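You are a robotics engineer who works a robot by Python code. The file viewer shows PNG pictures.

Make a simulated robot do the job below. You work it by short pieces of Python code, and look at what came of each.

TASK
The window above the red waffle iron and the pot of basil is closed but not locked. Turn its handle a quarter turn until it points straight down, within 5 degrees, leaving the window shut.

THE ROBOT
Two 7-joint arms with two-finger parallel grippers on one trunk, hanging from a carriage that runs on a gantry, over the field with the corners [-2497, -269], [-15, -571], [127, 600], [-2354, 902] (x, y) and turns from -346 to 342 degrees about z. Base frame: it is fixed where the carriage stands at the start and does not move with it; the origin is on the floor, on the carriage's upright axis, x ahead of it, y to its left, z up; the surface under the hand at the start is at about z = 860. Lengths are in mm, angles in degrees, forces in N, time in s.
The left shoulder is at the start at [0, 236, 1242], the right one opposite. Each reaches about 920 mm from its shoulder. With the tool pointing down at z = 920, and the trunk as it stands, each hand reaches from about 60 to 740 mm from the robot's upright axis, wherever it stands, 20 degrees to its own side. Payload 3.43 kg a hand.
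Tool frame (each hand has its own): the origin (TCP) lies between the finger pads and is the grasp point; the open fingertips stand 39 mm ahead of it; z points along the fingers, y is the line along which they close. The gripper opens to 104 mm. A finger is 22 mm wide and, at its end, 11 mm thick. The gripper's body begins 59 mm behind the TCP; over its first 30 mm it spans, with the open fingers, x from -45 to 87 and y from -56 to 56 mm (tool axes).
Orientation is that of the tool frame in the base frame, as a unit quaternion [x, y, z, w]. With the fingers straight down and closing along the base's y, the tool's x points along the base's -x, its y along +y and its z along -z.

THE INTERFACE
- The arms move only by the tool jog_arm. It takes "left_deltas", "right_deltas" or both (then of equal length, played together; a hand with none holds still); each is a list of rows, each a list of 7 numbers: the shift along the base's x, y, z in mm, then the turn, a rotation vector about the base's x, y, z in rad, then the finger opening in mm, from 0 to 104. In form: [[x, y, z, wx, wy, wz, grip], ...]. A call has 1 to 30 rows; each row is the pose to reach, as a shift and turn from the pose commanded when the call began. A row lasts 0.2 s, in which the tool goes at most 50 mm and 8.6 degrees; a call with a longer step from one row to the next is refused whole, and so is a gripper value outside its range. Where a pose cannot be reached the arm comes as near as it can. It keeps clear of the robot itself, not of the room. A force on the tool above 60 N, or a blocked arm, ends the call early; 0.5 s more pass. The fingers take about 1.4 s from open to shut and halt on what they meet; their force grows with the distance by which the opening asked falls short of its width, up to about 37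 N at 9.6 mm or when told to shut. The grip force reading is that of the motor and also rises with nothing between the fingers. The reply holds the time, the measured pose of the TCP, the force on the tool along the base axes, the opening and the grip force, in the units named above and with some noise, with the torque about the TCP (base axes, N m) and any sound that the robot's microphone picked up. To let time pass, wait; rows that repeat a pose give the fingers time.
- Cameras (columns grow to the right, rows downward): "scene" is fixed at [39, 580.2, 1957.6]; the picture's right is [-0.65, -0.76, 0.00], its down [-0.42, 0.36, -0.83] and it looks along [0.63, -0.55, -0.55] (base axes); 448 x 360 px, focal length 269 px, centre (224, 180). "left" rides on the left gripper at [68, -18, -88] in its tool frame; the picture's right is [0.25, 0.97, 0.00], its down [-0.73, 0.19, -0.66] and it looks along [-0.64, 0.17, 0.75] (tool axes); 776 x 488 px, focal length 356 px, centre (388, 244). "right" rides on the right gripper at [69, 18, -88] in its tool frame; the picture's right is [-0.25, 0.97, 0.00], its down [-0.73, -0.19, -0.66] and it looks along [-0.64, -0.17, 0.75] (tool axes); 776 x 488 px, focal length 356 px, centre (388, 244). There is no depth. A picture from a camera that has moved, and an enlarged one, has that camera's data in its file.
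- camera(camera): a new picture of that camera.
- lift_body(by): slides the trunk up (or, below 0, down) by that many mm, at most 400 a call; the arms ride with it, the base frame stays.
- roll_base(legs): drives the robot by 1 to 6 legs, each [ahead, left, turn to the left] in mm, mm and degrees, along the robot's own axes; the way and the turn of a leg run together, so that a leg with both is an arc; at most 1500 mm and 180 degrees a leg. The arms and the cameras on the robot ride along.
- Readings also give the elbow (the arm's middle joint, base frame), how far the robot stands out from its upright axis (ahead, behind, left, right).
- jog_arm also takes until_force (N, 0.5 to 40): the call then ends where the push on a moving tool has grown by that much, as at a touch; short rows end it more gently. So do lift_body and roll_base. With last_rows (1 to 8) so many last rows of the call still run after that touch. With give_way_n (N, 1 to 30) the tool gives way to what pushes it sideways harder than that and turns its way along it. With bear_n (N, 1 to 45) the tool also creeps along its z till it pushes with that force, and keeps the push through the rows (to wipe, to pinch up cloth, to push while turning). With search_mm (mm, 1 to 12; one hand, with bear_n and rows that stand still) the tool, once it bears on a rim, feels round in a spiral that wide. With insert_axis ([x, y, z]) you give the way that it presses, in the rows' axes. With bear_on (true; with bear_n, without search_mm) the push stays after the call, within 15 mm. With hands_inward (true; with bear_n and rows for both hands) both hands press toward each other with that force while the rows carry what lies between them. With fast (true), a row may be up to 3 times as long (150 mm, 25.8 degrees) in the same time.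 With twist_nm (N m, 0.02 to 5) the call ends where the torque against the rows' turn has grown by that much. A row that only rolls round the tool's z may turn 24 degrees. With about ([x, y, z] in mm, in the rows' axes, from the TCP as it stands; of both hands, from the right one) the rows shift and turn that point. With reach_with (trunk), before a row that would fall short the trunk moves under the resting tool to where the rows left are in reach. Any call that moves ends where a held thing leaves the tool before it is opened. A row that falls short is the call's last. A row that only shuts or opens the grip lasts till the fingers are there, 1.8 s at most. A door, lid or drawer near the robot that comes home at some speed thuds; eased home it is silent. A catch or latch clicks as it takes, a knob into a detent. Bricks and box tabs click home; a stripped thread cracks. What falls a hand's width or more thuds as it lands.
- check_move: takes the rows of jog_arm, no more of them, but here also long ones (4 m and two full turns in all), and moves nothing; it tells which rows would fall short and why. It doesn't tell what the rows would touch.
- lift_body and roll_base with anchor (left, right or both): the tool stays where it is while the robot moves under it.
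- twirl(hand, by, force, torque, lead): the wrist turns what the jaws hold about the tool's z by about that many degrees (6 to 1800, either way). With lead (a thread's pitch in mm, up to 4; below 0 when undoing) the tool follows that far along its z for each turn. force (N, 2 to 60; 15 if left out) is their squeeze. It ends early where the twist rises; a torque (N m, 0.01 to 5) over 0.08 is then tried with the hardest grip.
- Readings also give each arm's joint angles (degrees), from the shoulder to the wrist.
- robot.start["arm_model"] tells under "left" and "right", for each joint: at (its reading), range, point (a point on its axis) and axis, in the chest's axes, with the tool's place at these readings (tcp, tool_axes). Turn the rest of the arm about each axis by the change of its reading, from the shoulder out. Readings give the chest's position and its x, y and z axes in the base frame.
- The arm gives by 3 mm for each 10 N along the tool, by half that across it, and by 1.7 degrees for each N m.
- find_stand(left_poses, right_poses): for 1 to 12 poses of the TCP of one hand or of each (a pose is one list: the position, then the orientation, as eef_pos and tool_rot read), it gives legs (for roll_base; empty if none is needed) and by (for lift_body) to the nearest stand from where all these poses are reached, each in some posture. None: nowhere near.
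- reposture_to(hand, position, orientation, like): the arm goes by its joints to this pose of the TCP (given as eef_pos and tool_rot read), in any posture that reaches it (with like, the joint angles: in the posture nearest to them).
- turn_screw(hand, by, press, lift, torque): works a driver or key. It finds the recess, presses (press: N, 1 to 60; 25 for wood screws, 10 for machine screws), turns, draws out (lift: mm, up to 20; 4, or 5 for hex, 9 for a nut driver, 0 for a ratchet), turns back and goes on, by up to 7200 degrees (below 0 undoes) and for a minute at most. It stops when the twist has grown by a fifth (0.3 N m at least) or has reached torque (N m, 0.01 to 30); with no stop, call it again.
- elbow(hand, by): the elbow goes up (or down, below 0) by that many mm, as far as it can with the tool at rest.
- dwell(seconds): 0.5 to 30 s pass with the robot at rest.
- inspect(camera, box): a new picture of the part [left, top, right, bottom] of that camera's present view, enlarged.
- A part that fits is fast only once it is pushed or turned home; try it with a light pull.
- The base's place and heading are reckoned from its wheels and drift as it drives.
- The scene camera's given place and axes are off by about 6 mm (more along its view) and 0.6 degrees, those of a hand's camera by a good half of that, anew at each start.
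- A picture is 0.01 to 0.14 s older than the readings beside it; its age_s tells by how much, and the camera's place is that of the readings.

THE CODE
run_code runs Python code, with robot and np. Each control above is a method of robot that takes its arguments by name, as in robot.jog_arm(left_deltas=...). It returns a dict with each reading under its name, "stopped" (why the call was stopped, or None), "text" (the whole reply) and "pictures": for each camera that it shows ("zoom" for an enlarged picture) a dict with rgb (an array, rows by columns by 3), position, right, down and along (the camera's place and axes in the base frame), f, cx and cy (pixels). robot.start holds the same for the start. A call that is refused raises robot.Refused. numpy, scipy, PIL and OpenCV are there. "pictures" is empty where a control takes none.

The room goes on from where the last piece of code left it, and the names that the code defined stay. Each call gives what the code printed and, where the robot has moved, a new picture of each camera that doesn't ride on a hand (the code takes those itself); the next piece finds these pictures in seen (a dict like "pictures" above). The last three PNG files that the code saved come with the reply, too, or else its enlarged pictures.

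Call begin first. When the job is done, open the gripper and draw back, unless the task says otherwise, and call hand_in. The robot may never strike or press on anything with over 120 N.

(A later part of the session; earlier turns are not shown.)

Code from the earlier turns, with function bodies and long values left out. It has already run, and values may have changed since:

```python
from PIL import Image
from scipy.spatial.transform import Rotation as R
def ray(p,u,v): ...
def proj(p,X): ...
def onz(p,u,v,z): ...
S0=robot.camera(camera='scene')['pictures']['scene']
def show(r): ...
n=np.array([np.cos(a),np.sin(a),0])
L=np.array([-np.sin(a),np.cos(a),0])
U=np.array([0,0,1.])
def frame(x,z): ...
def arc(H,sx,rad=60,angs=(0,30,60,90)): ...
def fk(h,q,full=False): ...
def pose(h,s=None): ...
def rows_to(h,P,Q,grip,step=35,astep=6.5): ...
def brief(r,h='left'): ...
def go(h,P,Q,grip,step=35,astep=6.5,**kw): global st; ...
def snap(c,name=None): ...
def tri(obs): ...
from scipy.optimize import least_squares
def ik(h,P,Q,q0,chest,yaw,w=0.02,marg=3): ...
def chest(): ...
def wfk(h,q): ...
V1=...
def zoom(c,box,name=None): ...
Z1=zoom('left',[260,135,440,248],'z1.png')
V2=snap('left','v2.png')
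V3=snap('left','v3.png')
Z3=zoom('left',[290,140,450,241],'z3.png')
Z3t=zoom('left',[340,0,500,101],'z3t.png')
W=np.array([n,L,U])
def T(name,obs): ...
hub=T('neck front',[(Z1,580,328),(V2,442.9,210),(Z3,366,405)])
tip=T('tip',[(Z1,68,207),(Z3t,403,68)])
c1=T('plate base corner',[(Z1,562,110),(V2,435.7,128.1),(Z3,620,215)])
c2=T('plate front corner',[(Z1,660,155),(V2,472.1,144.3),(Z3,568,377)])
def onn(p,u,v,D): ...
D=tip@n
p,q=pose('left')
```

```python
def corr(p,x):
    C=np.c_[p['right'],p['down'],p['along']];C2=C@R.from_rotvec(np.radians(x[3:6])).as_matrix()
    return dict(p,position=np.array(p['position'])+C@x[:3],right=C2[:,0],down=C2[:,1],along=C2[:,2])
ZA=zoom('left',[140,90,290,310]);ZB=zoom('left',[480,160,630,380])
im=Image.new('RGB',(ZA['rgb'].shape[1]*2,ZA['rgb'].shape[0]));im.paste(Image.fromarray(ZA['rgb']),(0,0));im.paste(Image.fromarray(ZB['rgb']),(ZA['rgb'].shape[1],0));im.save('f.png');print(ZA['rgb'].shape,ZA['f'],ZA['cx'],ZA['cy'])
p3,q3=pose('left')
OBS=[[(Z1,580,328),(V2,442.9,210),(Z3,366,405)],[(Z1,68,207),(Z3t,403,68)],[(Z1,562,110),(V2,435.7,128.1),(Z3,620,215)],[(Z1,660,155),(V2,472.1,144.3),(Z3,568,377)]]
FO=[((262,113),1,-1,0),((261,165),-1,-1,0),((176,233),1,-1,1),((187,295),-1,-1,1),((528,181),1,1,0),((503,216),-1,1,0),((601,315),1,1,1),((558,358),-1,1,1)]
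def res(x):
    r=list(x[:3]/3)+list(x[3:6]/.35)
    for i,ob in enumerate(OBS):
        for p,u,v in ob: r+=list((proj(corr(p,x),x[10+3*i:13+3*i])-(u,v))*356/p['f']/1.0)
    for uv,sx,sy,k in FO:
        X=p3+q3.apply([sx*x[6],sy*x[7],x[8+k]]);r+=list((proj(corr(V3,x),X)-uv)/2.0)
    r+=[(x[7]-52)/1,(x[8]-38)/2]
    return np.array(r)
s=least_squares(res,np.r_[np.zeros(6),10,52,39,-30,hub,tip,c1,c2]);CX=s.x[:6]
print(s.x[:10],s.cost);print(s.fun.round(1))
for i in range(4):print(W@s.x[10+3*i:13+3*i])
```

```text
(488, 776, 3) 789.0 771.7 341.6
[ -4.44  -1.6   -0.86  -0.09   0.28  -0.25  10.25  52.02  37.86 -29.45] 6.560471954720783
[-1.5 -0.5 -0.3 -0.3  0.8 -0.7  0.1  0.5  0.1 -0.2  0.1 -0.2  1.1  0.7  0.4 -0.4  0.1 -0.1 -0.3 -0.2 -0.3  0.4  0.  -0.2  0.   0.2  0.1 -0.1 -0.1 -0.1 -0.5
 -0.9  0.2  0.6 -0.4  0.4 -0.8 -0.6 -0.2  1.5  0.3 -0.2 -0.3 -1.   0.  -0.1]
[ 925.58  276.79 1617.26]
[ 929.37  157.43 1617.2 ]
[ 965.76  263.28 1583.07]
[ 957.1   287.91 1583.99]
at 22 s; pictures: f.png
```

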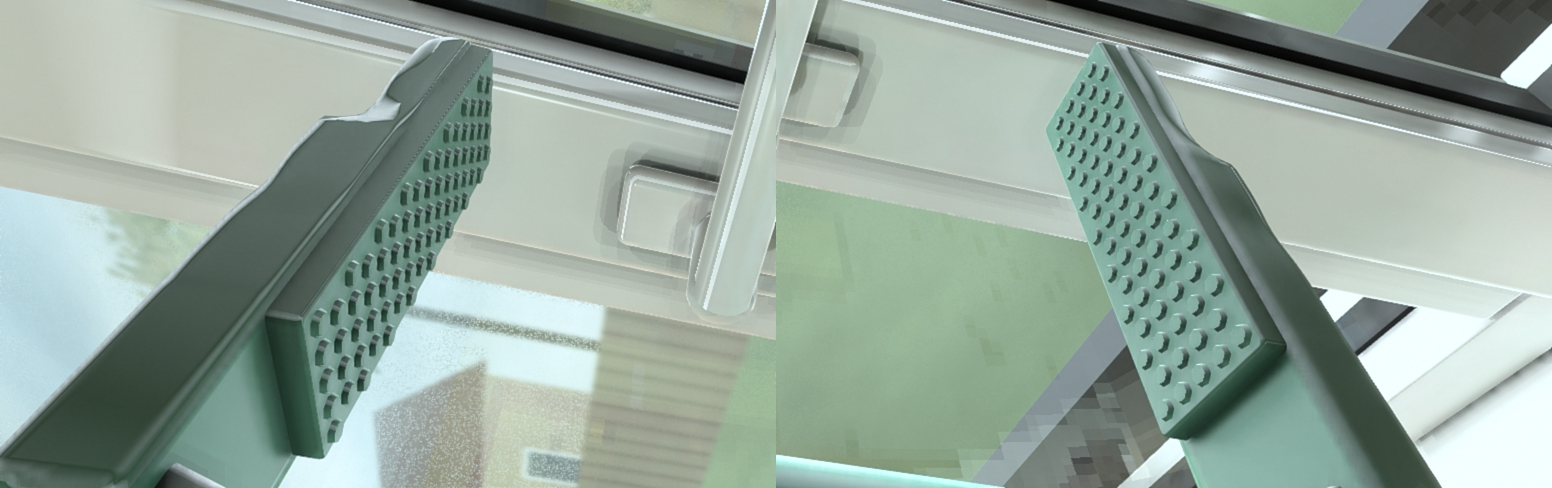

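```python
def hdir(p,a,b):
    nn=np.cross(ray(p,*a)[1],ray(p,*b)[1]);d=np.cross(nn,U);d/=np.linalg.norm(d);d*=np.sign(d[1]);return np.degrees(np.arctan2(-d[0],d[1]))
print(hdir(corr(V1,CX),(190,292),(330,310)),hdir(corr(V2,CX),(190,297),(560,348)),hdir(S0,(66/3,683/3),(400/3,567/3)),hdir(S0,(472/3,523/3),(648/3,467/3)),hdir(S0,(10/3,843/3),(762/3,540/3)))
st=robot.jog_arm(left_deltas=[[0,0,0,0,0,0,20]]);brief(st)
V4=snap('left','v4.png')
Z4=zoom('left',[280,90,480,330],'z4.png')
```

```text
-9.35411877822639 -8.908297185448784 -5.236365929405509 -6.824882666596626 -6.61360607990958
stopped None | t 23.3 | pos [848.1, 101.8, 1619.4] rot [-0.468, 0.533, -0.527, 0.469] F [0.3, 0.4, -0.5] M [0.0, 0.03, -0.01] open 19.7 gf 0.0 q [44.2, 10.7, 66.7, 77.3, 17.2, -76.8, 113.2] elbow [442.6, 163.9, 1297.4] {'left_mean force': [-0.14, 0.0, 0.12], 'right_mean force': [0.1, -0.29, 0.03]}
at 23 s; pictures: scene, v4.png, z4.png
```

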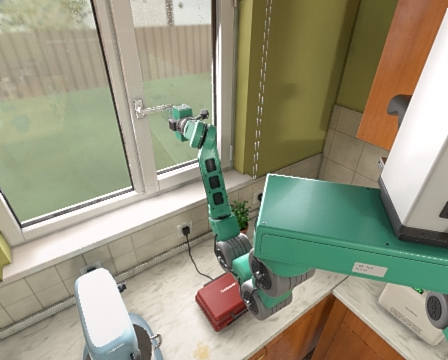

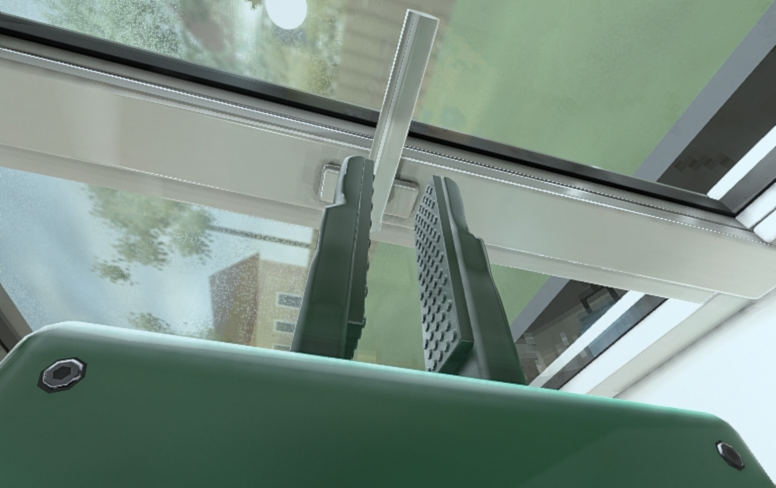

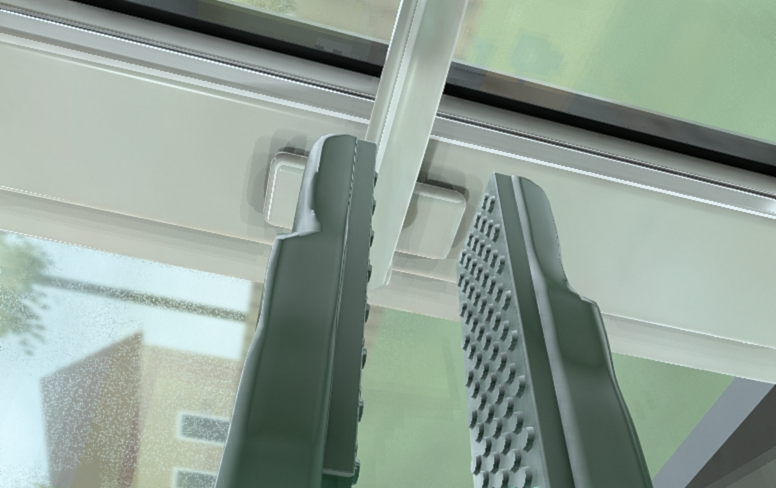

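```python
p,q=pose('left')
for X in([10.25,-9.85,37.9],[10.25,9.85,37.9],[-10.25,9.85,37.9]):print(proj(corr(Z4,CX),p+q.apply(X)))
AX=W.T@np.array([911,276.3,1617.2])  # hub axis at the TCP's depth
RAD=90
G=AX-L*RAD;Q0=frame(-L,n)
go('left',G-n*45,Q0,56)
p,q=pose('left')
rows=[[*(G-p),0,0,0,56]]
for t in range(6,97,6):
    Qt=R.from_rotvec(n*np.radians(t));rows.append([*(AX+Qt.apply(-L*RAD)-p),*(n*np.radians(t)),56])
print(robot.check_move(left_deltas=[list(map(float,r)) for r in rows])['text'])
V5=snap('left','v5.png')
```

```text
[382.83 105.97]
[484.26 131.62]
[451.42 219.58]
stopped None | t 24.4 | pos [881.9, 81.7, 1616.5] rot [0.469, -0.528, 0.53, -0.47] F [-0.1, 0.9, -0.2] M [-0.01, -0.02, -0.01] open 55.6 gf 0.1 q [42.3, 16.5, 63.3, 71.1, 13.0, -71.6, 113.1] elbow [458.4, 155.2, 1306.8] {}
every row is in reach
at 24 s; pictures: scene, v5.png
```

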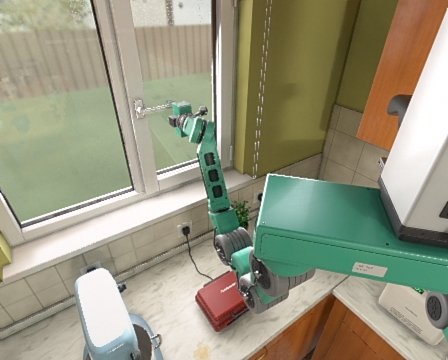

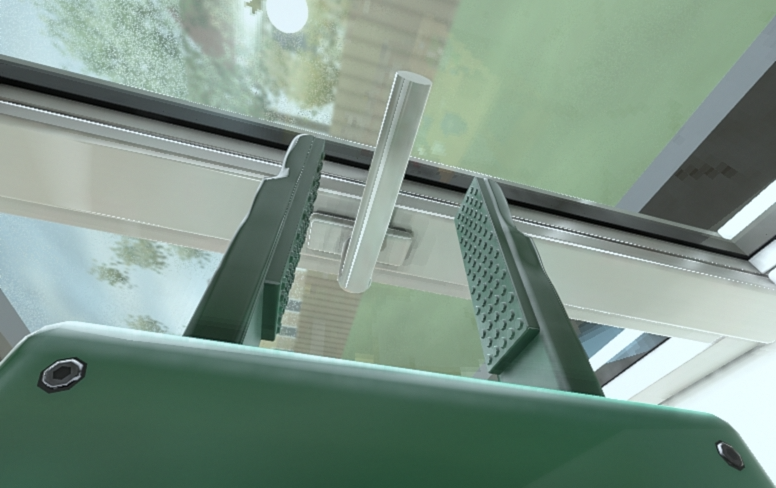

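```python
def toolpt(pic,uv,x=10.25):
    pc=corr(pic,CX);o,d=ray(pc,*uv)
    Cn=np.c_[V3['right'],V3['down'],V3['along']];Ct=q3.inv().as_matrix()@Cn;ot=q3.inv().apply(V3['position']-p3)
    Cp=np.c_[pic['right'],pic['down'],pic['along']];M=Ct@Cp.T
    o=M@(o-pic['position'])+ot;d=M@d;return o+d*(x-o[0])/d[0]
print(toolpt(Z4,(377,143)),toolpt(Z4,(496,173)),toolpt(V5,(325,141)),toolpt(V5,(476,177)))
C=lambda p:corr(p,CX)
T('tip',[(C(Z1),68,207),(C(Z3t),403,68),(C(V5),414,77)])
T('hub',[(C(Z1),580,328),(C(V2),442.9,210),(C(Z3),366,405),(C(V5),354,282)])
```

```text
[ 10.25 -10.57  23.42] [10.25 10.66 23.08] [ 10.25 -28.34  28.5 ] [10.25 28.35 29.59]
tip [ 941.7   44.  1617.6] nLU [ 929.5  157.5 1617.6] [[5.2, 4.1], [-2.7, -2.9], [3.1, -2.3]]
hub [ 952.   163.3 1617.6] nLU [ 925.3  277.1 1617.6] [[1.2, 4.0], [0.4, 0.5], [-2.2, 1.6], [2.2, -1.9]]
at 24 s; pictures: none, as the robot has not moved
```

```python
AX=W.T@np.array([922,276.6,1617.4]);G=AX-L*RAD
go('left',G,Q0,50,step=6,until_force=6)
print(W@pose('left')[0])
V6=snap('left','v6.png')
```

```text
stopped None | t 27.0 | pos [938.2, 73.3, 1619.2] rot [0.469, -0.528, 0.53, -0.47] F [-0.2, -0.3, 0.3] M [-0.03, -0.03, 0.02] open 49.7 gf 0.0 q [42.8, 27.1, 57.5, 60.4, 10.9, -64.4, 111.2] elbow [484.3, 154.7, 1328.3] {}
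[ 922.47  186.13 1619.2 ]
at 27 s; pictures: scene, v6.png
```

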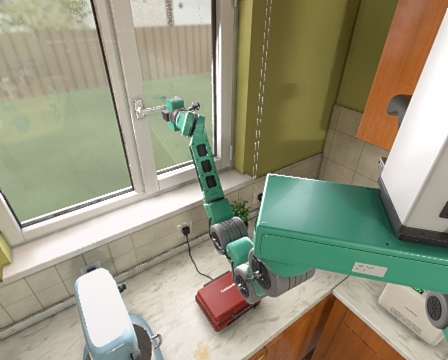

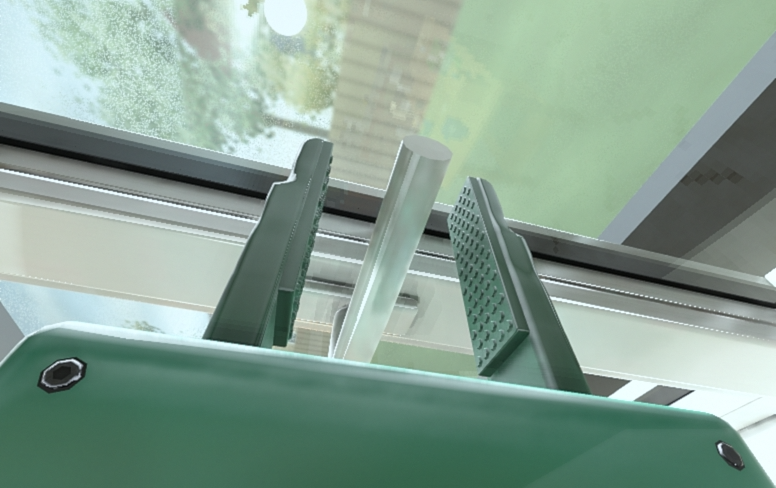

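```python
T('tip',[(C(Z1),68,207),(C(Z3t),403,68),(C(V5),414,77),(C(V6),427,148)])
st=robot.jog_arm(left_deltas=[[0,0,-1.2,0,0,0,50],[0,0,-1.2,0,0,0,24]]);brief(st)
st=robot.jog_arm(left_deltas=[[0,0,0,0,0,0,0]]*4);brief(st);print(W@pose('left')[0])
V7=snap('left','v7.png')
```

```text
tip [ 941.6   44.3 1617.9] nLU [ 929.4  157.7 1617.9] [[6.1, 5.6], [-6.1, -0.2], [2.3, -1.7], [3.4, -2.2]]
stopped None | t 28.0 | pos [938.7, 72.6, 1617.1] rot [0.468, -0.529, 0.53, -0.469] F [-0.3, 0.1, -0.9] M [-0.02, 0.0, -0.01] open 23.1 gf 0.0 q [42.8, 26.7, 57.4, 60.7, 10.8, -64.2, 111.2] elbow [486.0, 153.9, 1329.6] {}
stopped None | t 29.7 | pos [938.6, 73.9, 1617.4] rot [0.468, -0.528, 0.531, -0.469] F [0.5, 0.2, 2.5] M [-0.03, -0.01, -0.03] open 16.4 gf 36.3 q [42.8, 26.8, 57.5, 60.6, 10.8, -64.2, 111.2] elbow [486.0, 153.9, 1329.6] {'left_mean force': [0.0, -0.14, 1.84], 'right_mean force': [-0.07, 0.12, 0.11]}
[ 922.79  186.77 1617.4 ]
at 30 s; pictures: scene, v7.png
```

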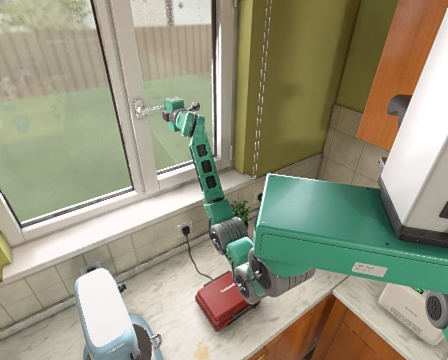

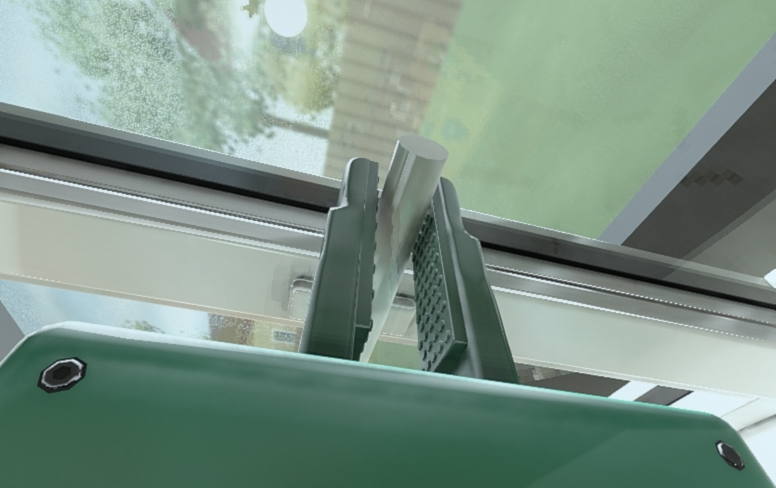

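```python
def ang():
    p,q=pose('left');d=p-AX;x=q.apply([1,0,0])
    return np.degrees(np.arctan2(-d@U,-d@L)),np.degrees(np.arctan2(-x@U,-x@L)),np.hypot(d@U,d@L),p@n
def report():
    a,b,r,dn=ang();t=np.radians(a);er=-L*np.cos(t)-U*np.sin(t);et=np.cross(n,er);F=np.array(st.get('left_mean force',st['left_force']))
    print('pos angle %.1f tool angle %.1f r %.1f n %.1f | F tang %.1f rad %.1f n %.1f | Mn %.2f'%(a,b,r,dn,F@et,F@er,F@n,np.array(st['left_moment'])@n),'open',st['left_opening'],'stopped',st['stopped'],[ (k,v) for k,v in st.items() if 'sound' in k or 'hear' in k or 'mic' in k])
def turn(by,step=2.5,push=0,**kw):
    global st
    p,q=pose('left');ab=AX-p;ab-=n*(ab@n);N=int(np.ceil(abs(by)/step))
    rows=[[*map(float,n*push),*map(float,n*np.radians(by*k/N)),0.] for k in range(1,N+1)];rows+=[rows[-1]]*2
    st=robot.jog_arm(left_deltas=rows,about=ab.tolist(),**kw);report()
turn(15,push=1.5);print(st['text'])
V8=snap('left','v8.png')
```

```text
pos angle 5.3 tool angle 12.6 r 90.7 n 922.3 | F tang -19.9 rad 1.2 n -0.1 | Mn -1.01 open 19.4 stopped None []
time_s: 31.4
left_eef_pos: [938.1, 73.5, 1609.0]
left_tool_rot: [-0.403, 0.571, -0.48, 0.53]
left_force: [-0.4, -2.9, 19.2]
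left_mean force: [-0.46, -3.0, 19.74]
left_moment: [-1.01, 0.1, 0.1]
left_opening: 19.4
left_grasp_force: 36.7
left_joint angles: [43.0, 24.2, 57.1, 63.0, 10.5, -62.4, 98.0]
left_elbow: [481.3, 155.4, 1318.0]
right_eef_pos: [177.5, -393.1, 1294.6]
right_tool_rot: [0.456, 0.872, 0.094, 0.148]
right_force: [-0.5, 0.1, -0.4]
right_mean force: [0.27, 0.25, -0.07]
right_moment: [0.01, -0.01, 0.01]
right_opening: 104.1
right_grasp_force: 0.0
right_joint angles: [-0.8, -24.1, 92.7, 61.6, 124.9, 164.5, 117.1]
right_elbow: [-78.7, -144.8, 1281.9]
left joints allow a turn about the tool's z of: [260.0, -70.0]
trunk travel left (down, up): [-623.0, 17.0]
robot x, y, heading: [56.6, 71.2, -55.2]
stands out: [522.0, 135.0, 753.0, 307.0]
chest position: [59.1, 68.3, 1453.3]
chest axes: [[0.5706, -0.8212, 0.0013], [0.8212, 0.5706, 0.0014], [-0.0019, 0.0002, 1.0]]
at 31 s; pictures: scene, v8.png
```

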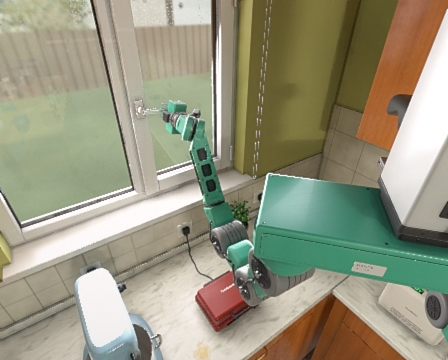

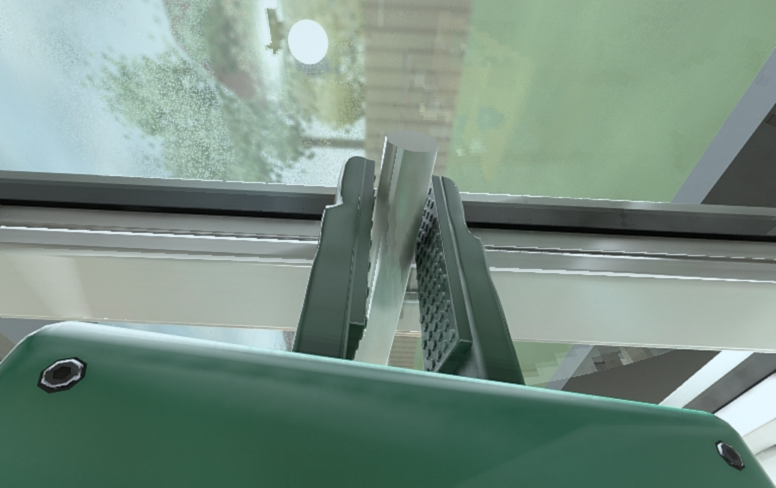

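```python
cp,ct=15.0,15.0   # commanded angles: place on the arc, and roll
def step(ncp,nct,dn=0,dr=0,sp=2.0,**kw):
    global st,cp,ct
    def P(t,r=RAD):return R.from_rotvec(n*np.radians(t)).apply(-L*r)
    N=int(max(1,np.ceil(max(abs(ncp-cp),abs(nct-ct))/sp)))
    rows=[[*map(float,P(cp+(ncp-cp)*k/N,RAD+dr*k/N)-P(cp)+n*dn*k/N),*map(float,n*np.radians((nct-ct)*k/N)),0.] for k in range(1,N+1)];rows+=[rows[-1]]*3
    st=robot.jog_arm(left_deltas=rows,**kw);cp,ct=ncp,nct;print('cmd',cp,ct,end=' ');report()
    extra=[l for l in st['text'].split('\n') if not l.startswith(('time_s','left','right','trunk','robot x','stands','chest'))]
    if extra:print(extra)
step(18,9)
step(22,11)
V8=snap('left','v8.png')
```

```text
cmd 18 9 pos angle 6.0 tool angle 7.6 r 91.1 n 921.3 | F tang -26.0 rad 6.5 n 1.6 | Mn -0.44 open 17.5 stopped None []
cmd 22 11 pos angle 8.4 tool angle 10.2 r 90.9 n 920.8 | F tang -28.3 rad 8.5 n 1.6 | Mn -0.26 open 17.5 stopped None []
at 34 s; pictures: scene, v8.png
```

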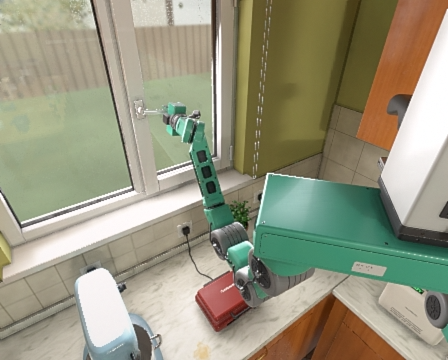

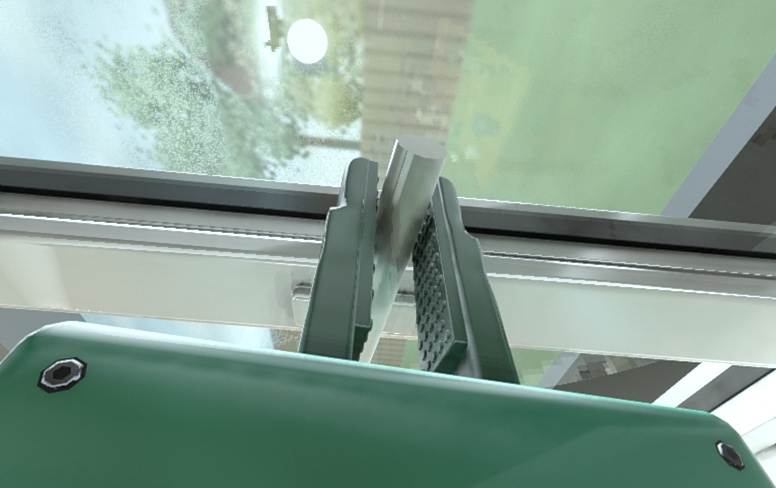

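```python
def Ft():
    a=np.radians(ang()[0]);er=-L*np.cos(a)-U*np.sin(a);return -np.array(st.get('left_mean force',st['left_force']))@np.cross(n,er)
for i in range(5):
    a=ang()[0]
    step(cp+6,a+6+2)
    if st['stopped'] or Ft()>42 or abs(ang()[0]-a-6)>5: break
V8=snap('left','v8.png')
```

```text
cmd 28 16.41785233879766 pos angle 15.3 tool angle 15.3 r 90.0 n 921.5 | F tang -29.0 rad 9.4 n 3.4 | Mn -0.16 open 17.5 stopped None []
cmd 34 23.26148491862228 pos angle 21.5 tool angle 21.6 r 90.4 n 920.3 | F tang -30.2 rad 8.8 n 2.0 | Mn -0.57 open 17.5 stopped None []
cmd 40 29.544395005252138 pos angle 21.2 tool angle 27.1 r 89.9 n 920.7 | F tang -39.6 rad 14.6 n 3.0 | Mn -0.86 open 18.9 stopped None []
at 38 s; pictures: scene, v8.png
```

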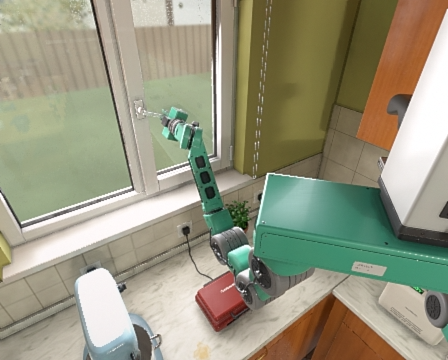

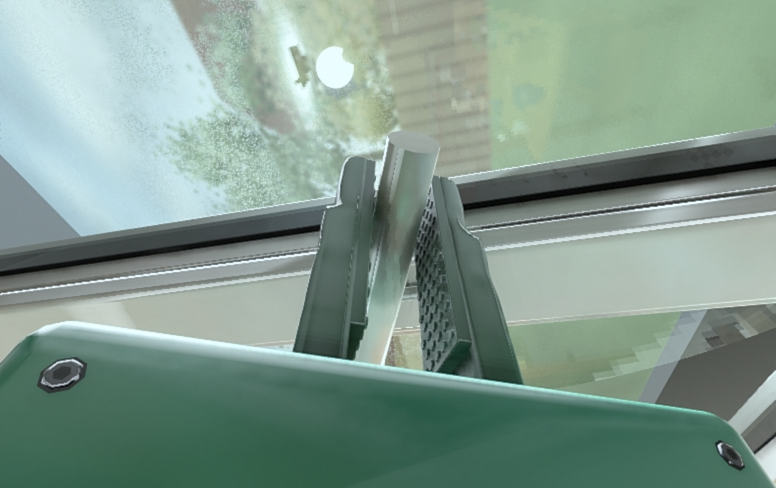

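```python
step(29,22)
for i in range(3):
    step(cp,ct,dn=3)
    if st['stopped'] or np.array(st['left_mean force'])@n<-18:break
V9=snap('left','v9.png')
Z9=zoom('scene',[110,70,200,142],'z9.png')
```

```text
cmd 29 22 pos angle 22.0 tool angle 21.6 r 90.0 n 921.0 | F tang -17.4 rad 3.2 n -3.5 | Mn -0.03 open 17.1 stopped None []
cmd 29 22 pos angle 22.0 tool angle 21.6 r 90.0 n 921.0 | F tang -17.1 rad 5.5 n -10.3 | Mn 0.02 open 17.1 stopped None []
cmd 29 22 pos angle 22.0 tool angle 21.5 r 90.0 n 921.1 | F tang -14.8 rad 4.4 n -18.4 | Mn -0.16 open 17.1 stopped None []
at 42 s; pictures: scene, v9.png, z9.png
```

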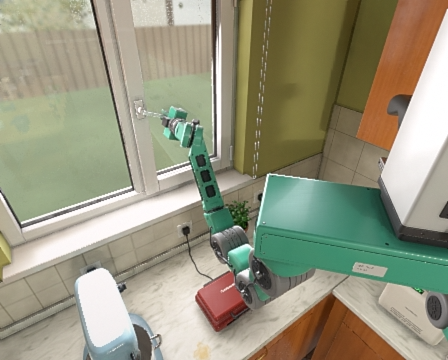

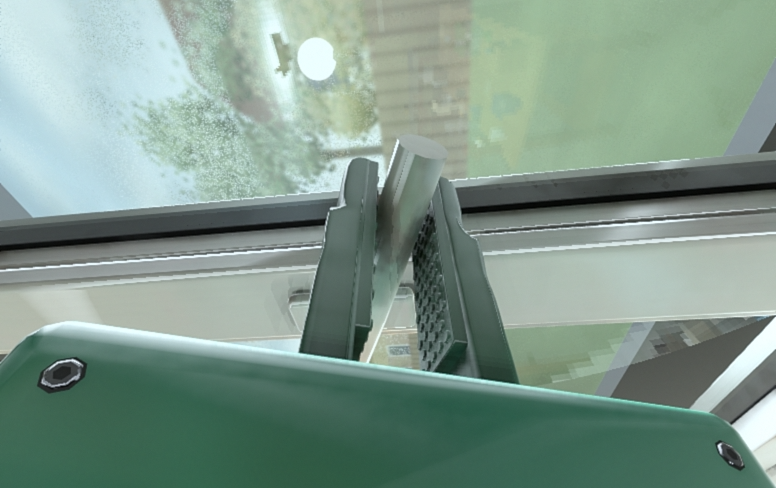

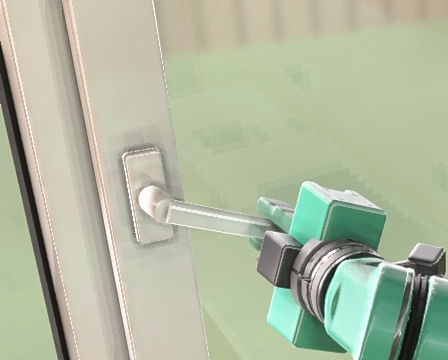

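```python
print(W@onn(Z9,168,210,925),W@onn(Z9,245,225,927))
for i in range(4):
    a=ang()[0]
    step(cp+3,a+2)
    if st['stopped'] or Ft()>35: break
```

```text
[ 925.    289.66 1620.41] [ 927.    232.19 1596.72]
cmd 32 23.981771563823084 pos angle 22.0 tool angle 22.0 r 89.9 n 921.1 | F tang -20.3 rad 6.3 n -15.7 | Mn -0.65 open 17.1 stopped None []
cmd 35 24.005442194885525 pos angle 22.0 tool angle 22.2 r 89.9 n 921.2 | F tang -27.1 rad 9.3 n -15.7 | Mn -0.62 open 17.1 stopped None []
cmd 38 24.008326732439865 pos angle 22.1 tool angle 22.2 r 89.9 n 921.3 | F tang -33.2 rad 13.7 n -12.8 | Mn -0.54 open 17.1 stopped None []
cmd 41 24.094044696028767 pos angle 22.2 tool angle 22.4 r 89.9 n 921.4 | F tang -40.8 rad 17.2 n -8.9 | Mn -0.46 open 17.1 stopped None []
at 46 s; pictures: scene
```

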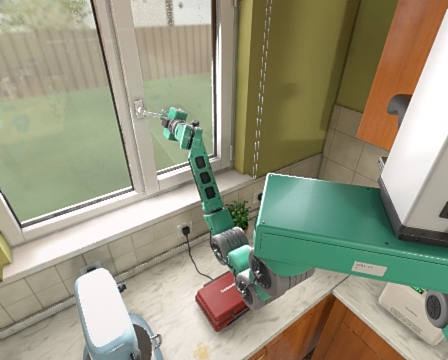

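```python
step(30,22)
step(22,22,dn=-2)
step(14,21,dn=-2)
step(8,18)
step(3,15)
```

```text
cmd 30 22 pos angle 22.0 tool angle 21.6 r 89.8 n 921.5 | F tang -16.5 rad 5.2 n -17.4 | Mn -0.07 open 17.1 stopped None []
cmd 22 22 pos angle 21.6 tool angle 21.7 r 90.6 n 921.9 | F tang 0.3 rad -1.2 n -18.6 | Mn -0.25 open 17.1 stopped None []
cmd 14 21 pos angle 21.5 tool angle 21.4 r 90.5 n 922.1 | F tang 9.6 rad -4.8 n -18.7 | Mn -0.04 open 16.8 stopped None []
cmd 8 18 pos angle 20.0 tool angle 19.7 r 89.3 n 925.3 | F tang 19.4 rad -5.8 n -15.6 | Mn 0.59 open 17.2 stopped None []
cmd 3 15 pos angle 16.5 tool angle 16.2 r 90.4 n 924.7 | F tang 22.0 rad -4.5 n -16.7 | Mn 0.38 open 17.2 stopped None []
at 54 s; pictures: scene
```

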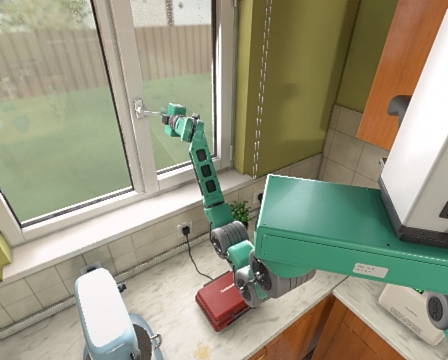

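```python
def Fn():return -np.array(st.get('left_mean force',st['left_force']))@n
step(16,16.5,dn=5)
step(24,17,dn=float(np.clip((26-Fn())*.35+1.5,-3,5)))
for i in range(4):
    a=ang()[0]
    step(cp+4,a+3.5,dn=float(np.clip((25-Fn())*.35+.5,-3,4)))
    if st['stopped'] or Ft()>36: break
```

```text
cmd 16 16.5 pos angle 16.6 tool angle 16.6 r 90.4 n 924.9 | F tang 0.9 rad -4.7 n -18.8 | Mn 0.01 open 16.7 stopped None []
cmd 24 17 pos angle 16.6 tool angle 16.9 r 90.4 n 925.1 | F tang -13.3 rad 3.2 n -20.9 | Mn 0.05 open 16.7 stopped None []
cmd 28 20.14603821264009 pos angle 16.9 tool angle 17.9 r 90.9 n 924.6 | F tang -18.1 rad 7.2 n -25.4 | Mn -0.84 open 17.2 stopped None []
cmd 32 20.38109413668025 pos angle 17.7 tool angle 18.9 r 90.1 n 925.7 | F tang -25.6 rad 10.2 n -23.9 | Mn -0.52 open 17.2 stopped None []
cmd 36 21.201831281862685 pos angle 20.1 tool angle 20.1 r 90.0 n 925.1 | F tang -30.4 rad 13.7 n -23.7 | Mn -0.11 open 17.2 stopped None []
cmd 40 23.58281755397973 pos angle 22.3 tool angle 22.7 r 90.6 n 925.7 | F tang -32.4 rad 15.6 n -26.4 | Mn 0.11 open 17.0 stopped None []
at 62 s; pictures: scene
```

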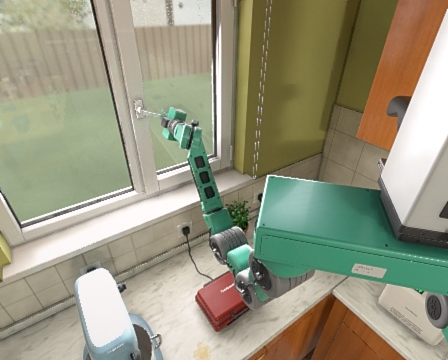

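```python
cr=float(RAD)
def step(ncp,nct,dn=0,dr=0,sp=2.0,**kw):
    global st,cp,ct,cr
    def P(t,r):return R.from_rotvec(n*np.radians(t)).apply(-L*r)
    N=int(max(1,np.ceil(max(abs(ncp-cp),abs(nct-ct))/sp)))
    rows=[[*map(float,P(cp+(ncp-cp)*k/N,cr+dr*k/N)-P(cp,cr)+n*dn*k/N),*map(float,n*np.radians((nct-ct)*k/N)),0.] for k in range(1,N+1)];rows+=[rows[-1]]*3
    st=robot.jog_arm(left_deltas=rows,**kw);cp,ct,cr=ncp,nct,cr+dr;print('cmd %.1f %.1f %.1f'%(cp,ct,cr),end=' ');report()
    extra=[l for l in st['text'].split('\n') if not l.startswith(('time_s','left','right','trunk','robot x','stands','chest'))]
    if extra:print(extra)
def Fr():
    a=np.radians(ang()[0]);er=-L*np.cos(a)-U*np.sin(a);return np.array(st.get('left_mean force',st['left_force']))@er
for i in range(3):
    a=ang()[0]
    step(cp+3,a+4,dn=float(np.clip((25-Fn())*.35+.5,-3,4)),dr=float(np.clip((Fr()-4)*.2,-2,2)))
    if st['stopped'] or Ft()>39: break
```

```text
cmd 43.0 26.3 92.0 pos angle 24.8 tool angle 25.8 r 90.0 n 925.4 | F tang -33.4 rad 14.1 n -27.5 | Mn 0.23 open 17.0 stopped None []
cmd 46.0 28.8 94.0 pos angle 29.0 tool angle 28.9 r 89.8 n 925.7 | F tang -35.6 rad 9.8 n -27.6 | Mn 0.40 open 17.3 stopped None []
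cmd 49.0 33.0 95.2 pos angle 33.6 tool angle 33.1 r 88.6 n 925.6 | F tang -34.8 rad 8.1 n -24.0 | Mn 0.31 open 17.3 stopped None []
at 65 s; pictures: scene
```

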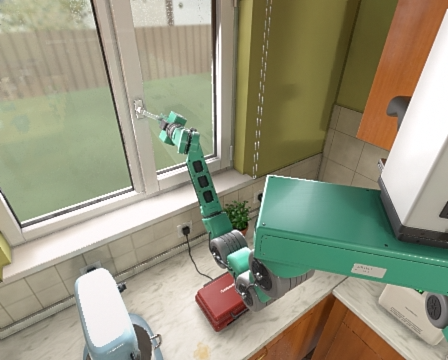

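```python
for i in range(10):
    a=ang()[0]
    step(cp+4,a+5.5,dn=float(np.clip((20-Fn())*.3,-2,3)),dr=float(np.clip((Fr()-2)*.15,-2,2)))
    if st['stopped'] or Ft()>43 or ang()[0]>68: break
V10=snap('left','v10.png')
```

```text
cmd 53.0 39.1 96.1 pos angle 39.1 tool angle 38.6 r 89.7 n 926.1 | F tang -32.3 rad 5.5 n -20.1 | Mn 0.04 open 16.9 stopped None []
cmd 57.0 44.6 96.6 pos angle 43.9 tool angle 43.5 r 90.5 n 924.9 | F tang -29.2 rad 2.3 n -22.7 | Mn -0.17 open 16.9 stopped None []
cmd 61.0 49.4 96.6 pos angle 48.3 tool angle 48.4 r 90.0 n 925.3 | F tang -29.7 rad 2.2 n -23.9 | Mn -0.10 open 16.9 stopped None []
cmd 65.0 53.8 96.7 pos angle 53.0 tool angle 53.1 r 89.8 n 925.7 | F tang -30.2 rad 1.0 n -21.3 | Mn -0.12 open 16.9 stopped None []
cmd 69.0 58.5 96.5 pos angle 58.0 tool angle 57.7 r 90.5 n 925.8 | F tang -30.0 rad 0.5 n -20.9 | Mn -0.08 open 16.9 stopped None []
cmd 73.0 63.5 96.3 pos angle 62.6 tool angle 62.5 r 89.2 n 925.3 | F tang -29.1 rad 0.7 n -22.3 | Mn -0.13 open 17.3 stopped None []
cmd 77.0 68.1 96.1 pos angle 66.6 tool angle 66.9 r 88.8 n 925.0 | F tang -27.9 rad 1.2 n -18.9 | Mn -0.33 open 17.3 stopped None []
cmd 81.0 72.1 96.0 pos angle 71.4 tool angle 71.4 r 89.7 n 925.2 | F tang -29.2 rad 1.0 n -21.6 | Mn -0.13 open 17.3 stopped None []
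at 76 s; pictures: scene, v10.png
```

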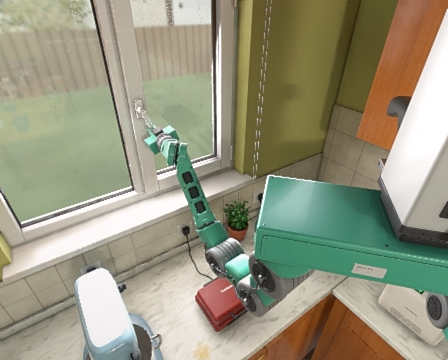

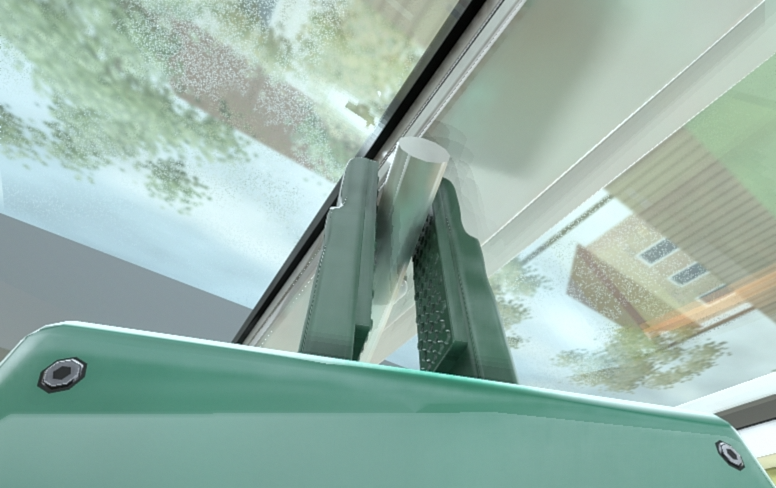

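```python
for i in range(10):
    a=ang()[0];d=float(np.clip((90.3-a)*.75,1,3.5))
    step(cp+d,min(a+d+1,90.5),dn=float(np.clip((12-Fn())*.2,-1.5,2)),dr=float(np.clip(Fr()*.15,-2,2)))
    if st['stopped'] or Ft()>38 or ang()[0]>89.3: break
V10=snap('left','v10.png')
```

```text
cmd 84.5 75.9 96.1 pos angle 75.3 tool angle 74.8 r 90.2 n 924.9 | F tang -28.6 rad -1.3 n -17.3 | Mn -0.25 open 17.3 stopped None []
cmd 88.0 79.8 96.0 pos angle 78.2 tool angle 78.7 r 89.6 n 925.3 | F tang -28.7 rad -1.2 n -18.2 | Mn -0.21 open 17.3 stopped None []
cmd 91.5 82.7 95.8 pos angle 81.5 tool angle 81.9 r 90.3 n 925.0 | F tang -30.9 rad -3.2 n -12.2 | Mn -0.07 open 17.3 stopped None []
cmd 95.0 86.0 95.3 pos angle 85.6 tool angle 85.3 r 89.9 n 925.1 | F tang -29.9 rad -4.6 n -12.8 | Mn -0.12 open 16.8 stopped None []
cmd 98.5 90.1 94.6 pos angle 88.7 tool angle 89.0 r 89.9 n 925.8 | F tang -29.5 rad -3.5 n -15.2 | Mn -0.18 open 16.8 stopped None []
cmd 99.7 90.5 94.1 pos angle 90.5 tool angle 89.9 r 90.9 n 926.7 | F tang -31.8 rad -3.7 n -12.8 | Mn 0.02 open 16.8 stopped None [('heard', 'thud')]
['heard: thud']
at 82 s; pictures: scene, v10.png
```

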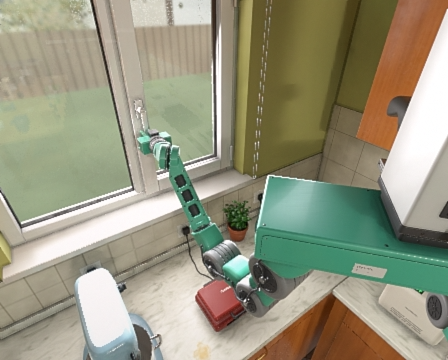

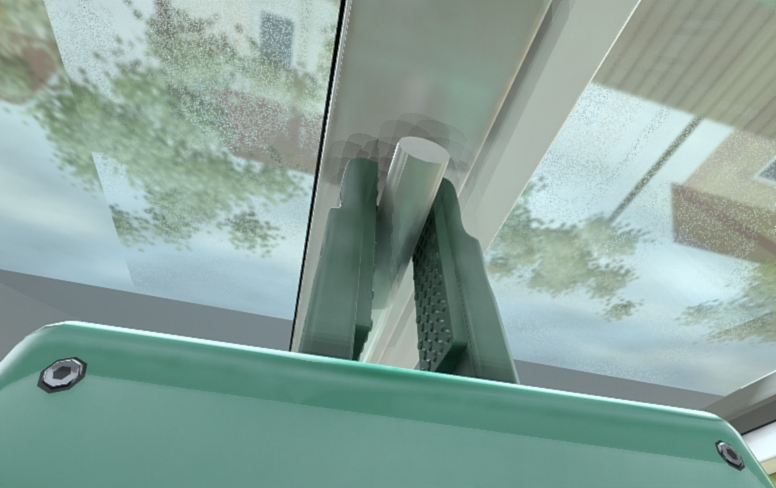

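```python
step(94,90,dn=-3,dr=-1.5)
for i in range(4):
    step(cp-float(np.clip(Ft()*.28,-2,4)),90,dn=float(np.clip(-Fn()*.3,-4,2)),dr=float(np.clip(Fr()*.3,-2,2)))
    if np.linalg.norm(st['left_mean force'])<3:break
```

```text
cmd 94.0 90.0 92.6 pos angle 90.4 tool angle 89.9 r 90.9 n 926.7 | F tang -14.1 rad -4.9 n -3.7 | Mn -0.08 open 16.8 stopped None []
cmd 90.0 90.0 91.1 pos angle 90.4 tool angle 89.9 r 90.9 n 926.5 | F tang 1.1 rad -4.4 n 0.1 | Mn -0.12 open 16.8 stopped None []
cmd 90.4 90.0 89.8 pos angle 90.4 tool angle 90.0 r 90.9 n 926.5 | F tang 2.1 rad -2.2 n -0.5 | Mn -0.15 open 16.8 stopped None []
cmd 90.9 90.0 89.1 pos angle 90.4 tool angle 89.9 r 90.9 n 926.7 | F tang 0.5 rad -1.3 n -0.8 | Mn 0.01 open 16.8 stopped None []
at 87 s; pictures: scene
```

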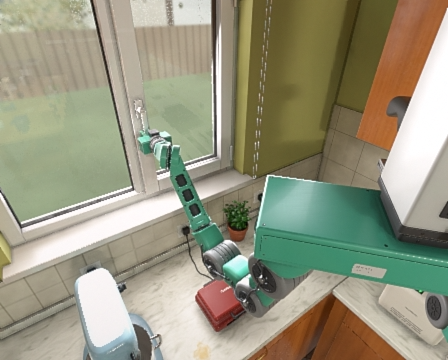

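```python
st=robot.jog_arm(left_deltas=[[0,0,0,0,0,0,46]]*2);brief(st)
p,q=pose('left');go('left',p-n*50,q,46,step=8,until_force=8)
p,q=pose('left');go('left',p-n*60+U*10,q,104)
V11=snap('left','v11.png')
a_=proj(C(V11),W.T@np.array([929,276.6,1617.4]));b_=proj(C(V11),W.T@np.array([933,276.6,1498]));print(a_,b_)
m=(a_+b_)/2;Z11=zoom('left',[m[0]-175,max(0,m[1]-110),m[0]+175,max(0,m[1]-110)+220],'z11.png')
Z12=zoom('scene',[110,85,185,145]);Image.fromarray(Z12['rgb']).resize((896,720),Image.LANCZOS).save('z12.png')
```

```text
stopped None | t 87.9 | pos [952.2, 162.4, 1528.0] rot [0.042, 0.705, -0.042, 0.707] F [-0.5, -0.9, 0.6] M [0.0, 0.0, -0.01] open 46.6 gf 0.1 q [53.4, 16.7, 51.3, 70.7, 21.9, -56.8, 10.7] elbow [461.5, 198.6, 1268.7] {'left_mean force': [-0.2, 0.45, 0.41], 'right_mean force': [0.01, -0.03, -0.2]}
stopped None | t 90.4 | pos [903.2, 168.6, 1527.3] rot [0.042, 0.705, -0.043, 0.707] F [0.2, 1.0, -0.8] M [0.02, 0.01, 0.02] open 46.6 gf 0.1 q [54.1, 7.1, 55.6, 80.3, 23.9, -62.0, 12.4] elbow [432.7, 198.3, 1248.9] {}
stopped None | t 91.5 | pos [844.2, 176.9, 1536.7] rot [0.042, 0.705, -0.043, 0.707] F [-0.7, 0.2, -0.8] M [0.0, 0.01, 0.03] open 103.2 gf 0.0 q [55.0, -2.3, 60.2, 90.7, 26.6, -68.8, 14.9] elbow [401.1, 200.9, 1234.1] {}
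[363.36 217.13] [415.67  26.76]
at 91 s; pictures: scene, v11.png, z11.png, z12.png
```

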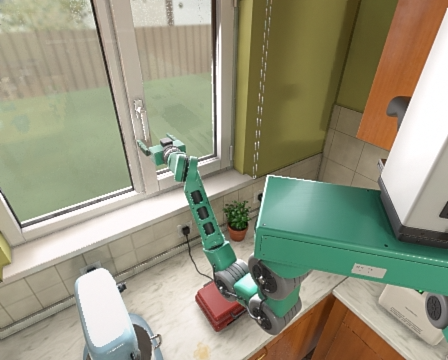

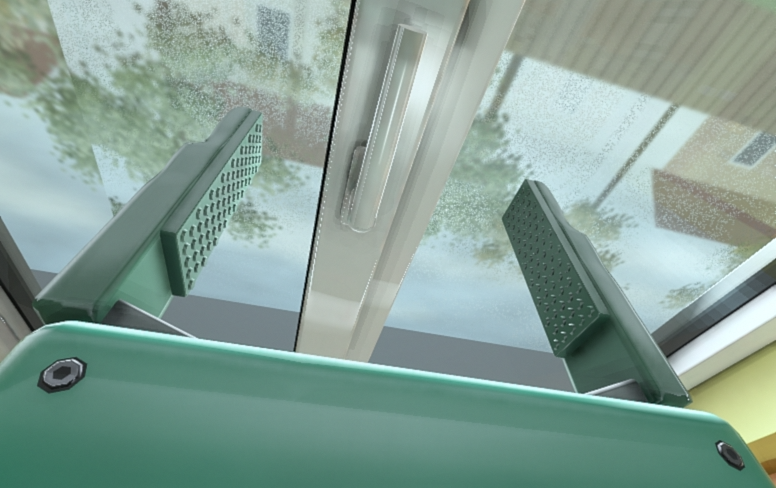

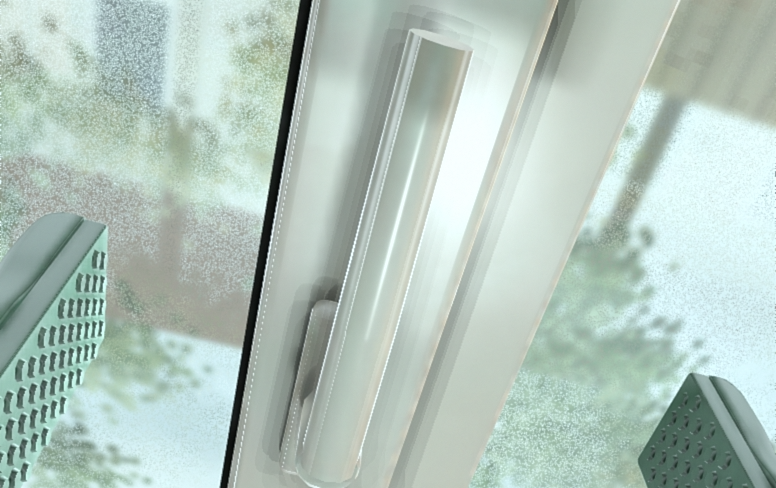

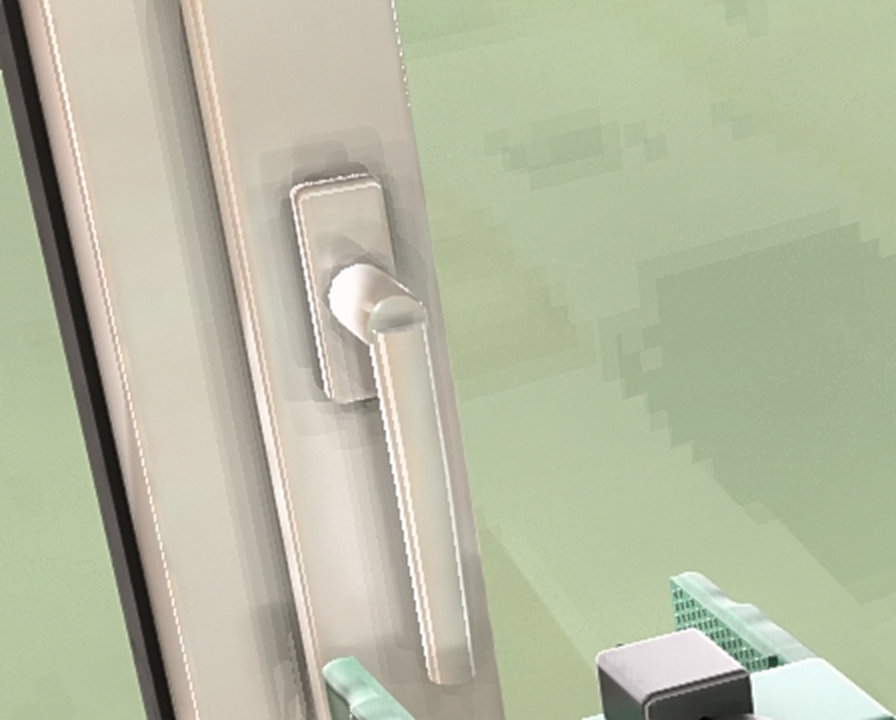

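```python
for nm,pic,h_,t_ in(('hand',C(Z11),(331,462),(442,40)),('scene',Z12,(199,160),(225.5,338))):
    A_=W@onn(pic,*h_,929);B_=W@onn(pic,*t_,933);d=B_-A_;print(nm,A_,B_,'off vertical %.1f deg'%np.degrees(np.arctan2(d[1],-d[2])))
p,q=pose('left');go('left',p-n*120-U*50,q,104)
S1=snap('scene')
im=Image.new('RGB',(1792,720));im.paste(Image.fromarray(S0['rgb']).resize((896,720),Image.LANCZOS),(0,0));im.paste(Image.fromarray(S1['rgb']).resize((896,720),Image.LANCZOS),(896,0));im.save('cmp.png')
snap('left','left.png')
Z13=zoom('scene',[100,60,270,210]);Image.fromarray(Z13['rgb']).resize((896,720),Image.LANCZOS).save('z13.png')
```

```text
hand [ 929.    276.96 1619.28] [ 933.    275.78 1499.21] off vertical -0.6 deg
scene [ 929.    289.8  1620.67] [ 933.    291.1  1499.86] off vertical 0.6 deg
stopped None | t 93.3 | pos [723.5, 190.5, 1483.7] rot [0.042, 0.704, -0.042, 0.707] F [-0.8, 0.3, 0.4] M [0.03, 0.0, 0.02] open 103.2 gf 0.1 q [58.0, -29.5, 57.4, 120.3, 30.1, -68.7, 13.0] elbow [280.2, 202.6, 1182.8] {}
at 93 s; pictures: scene, cmp.png, left.png, z13.png
```

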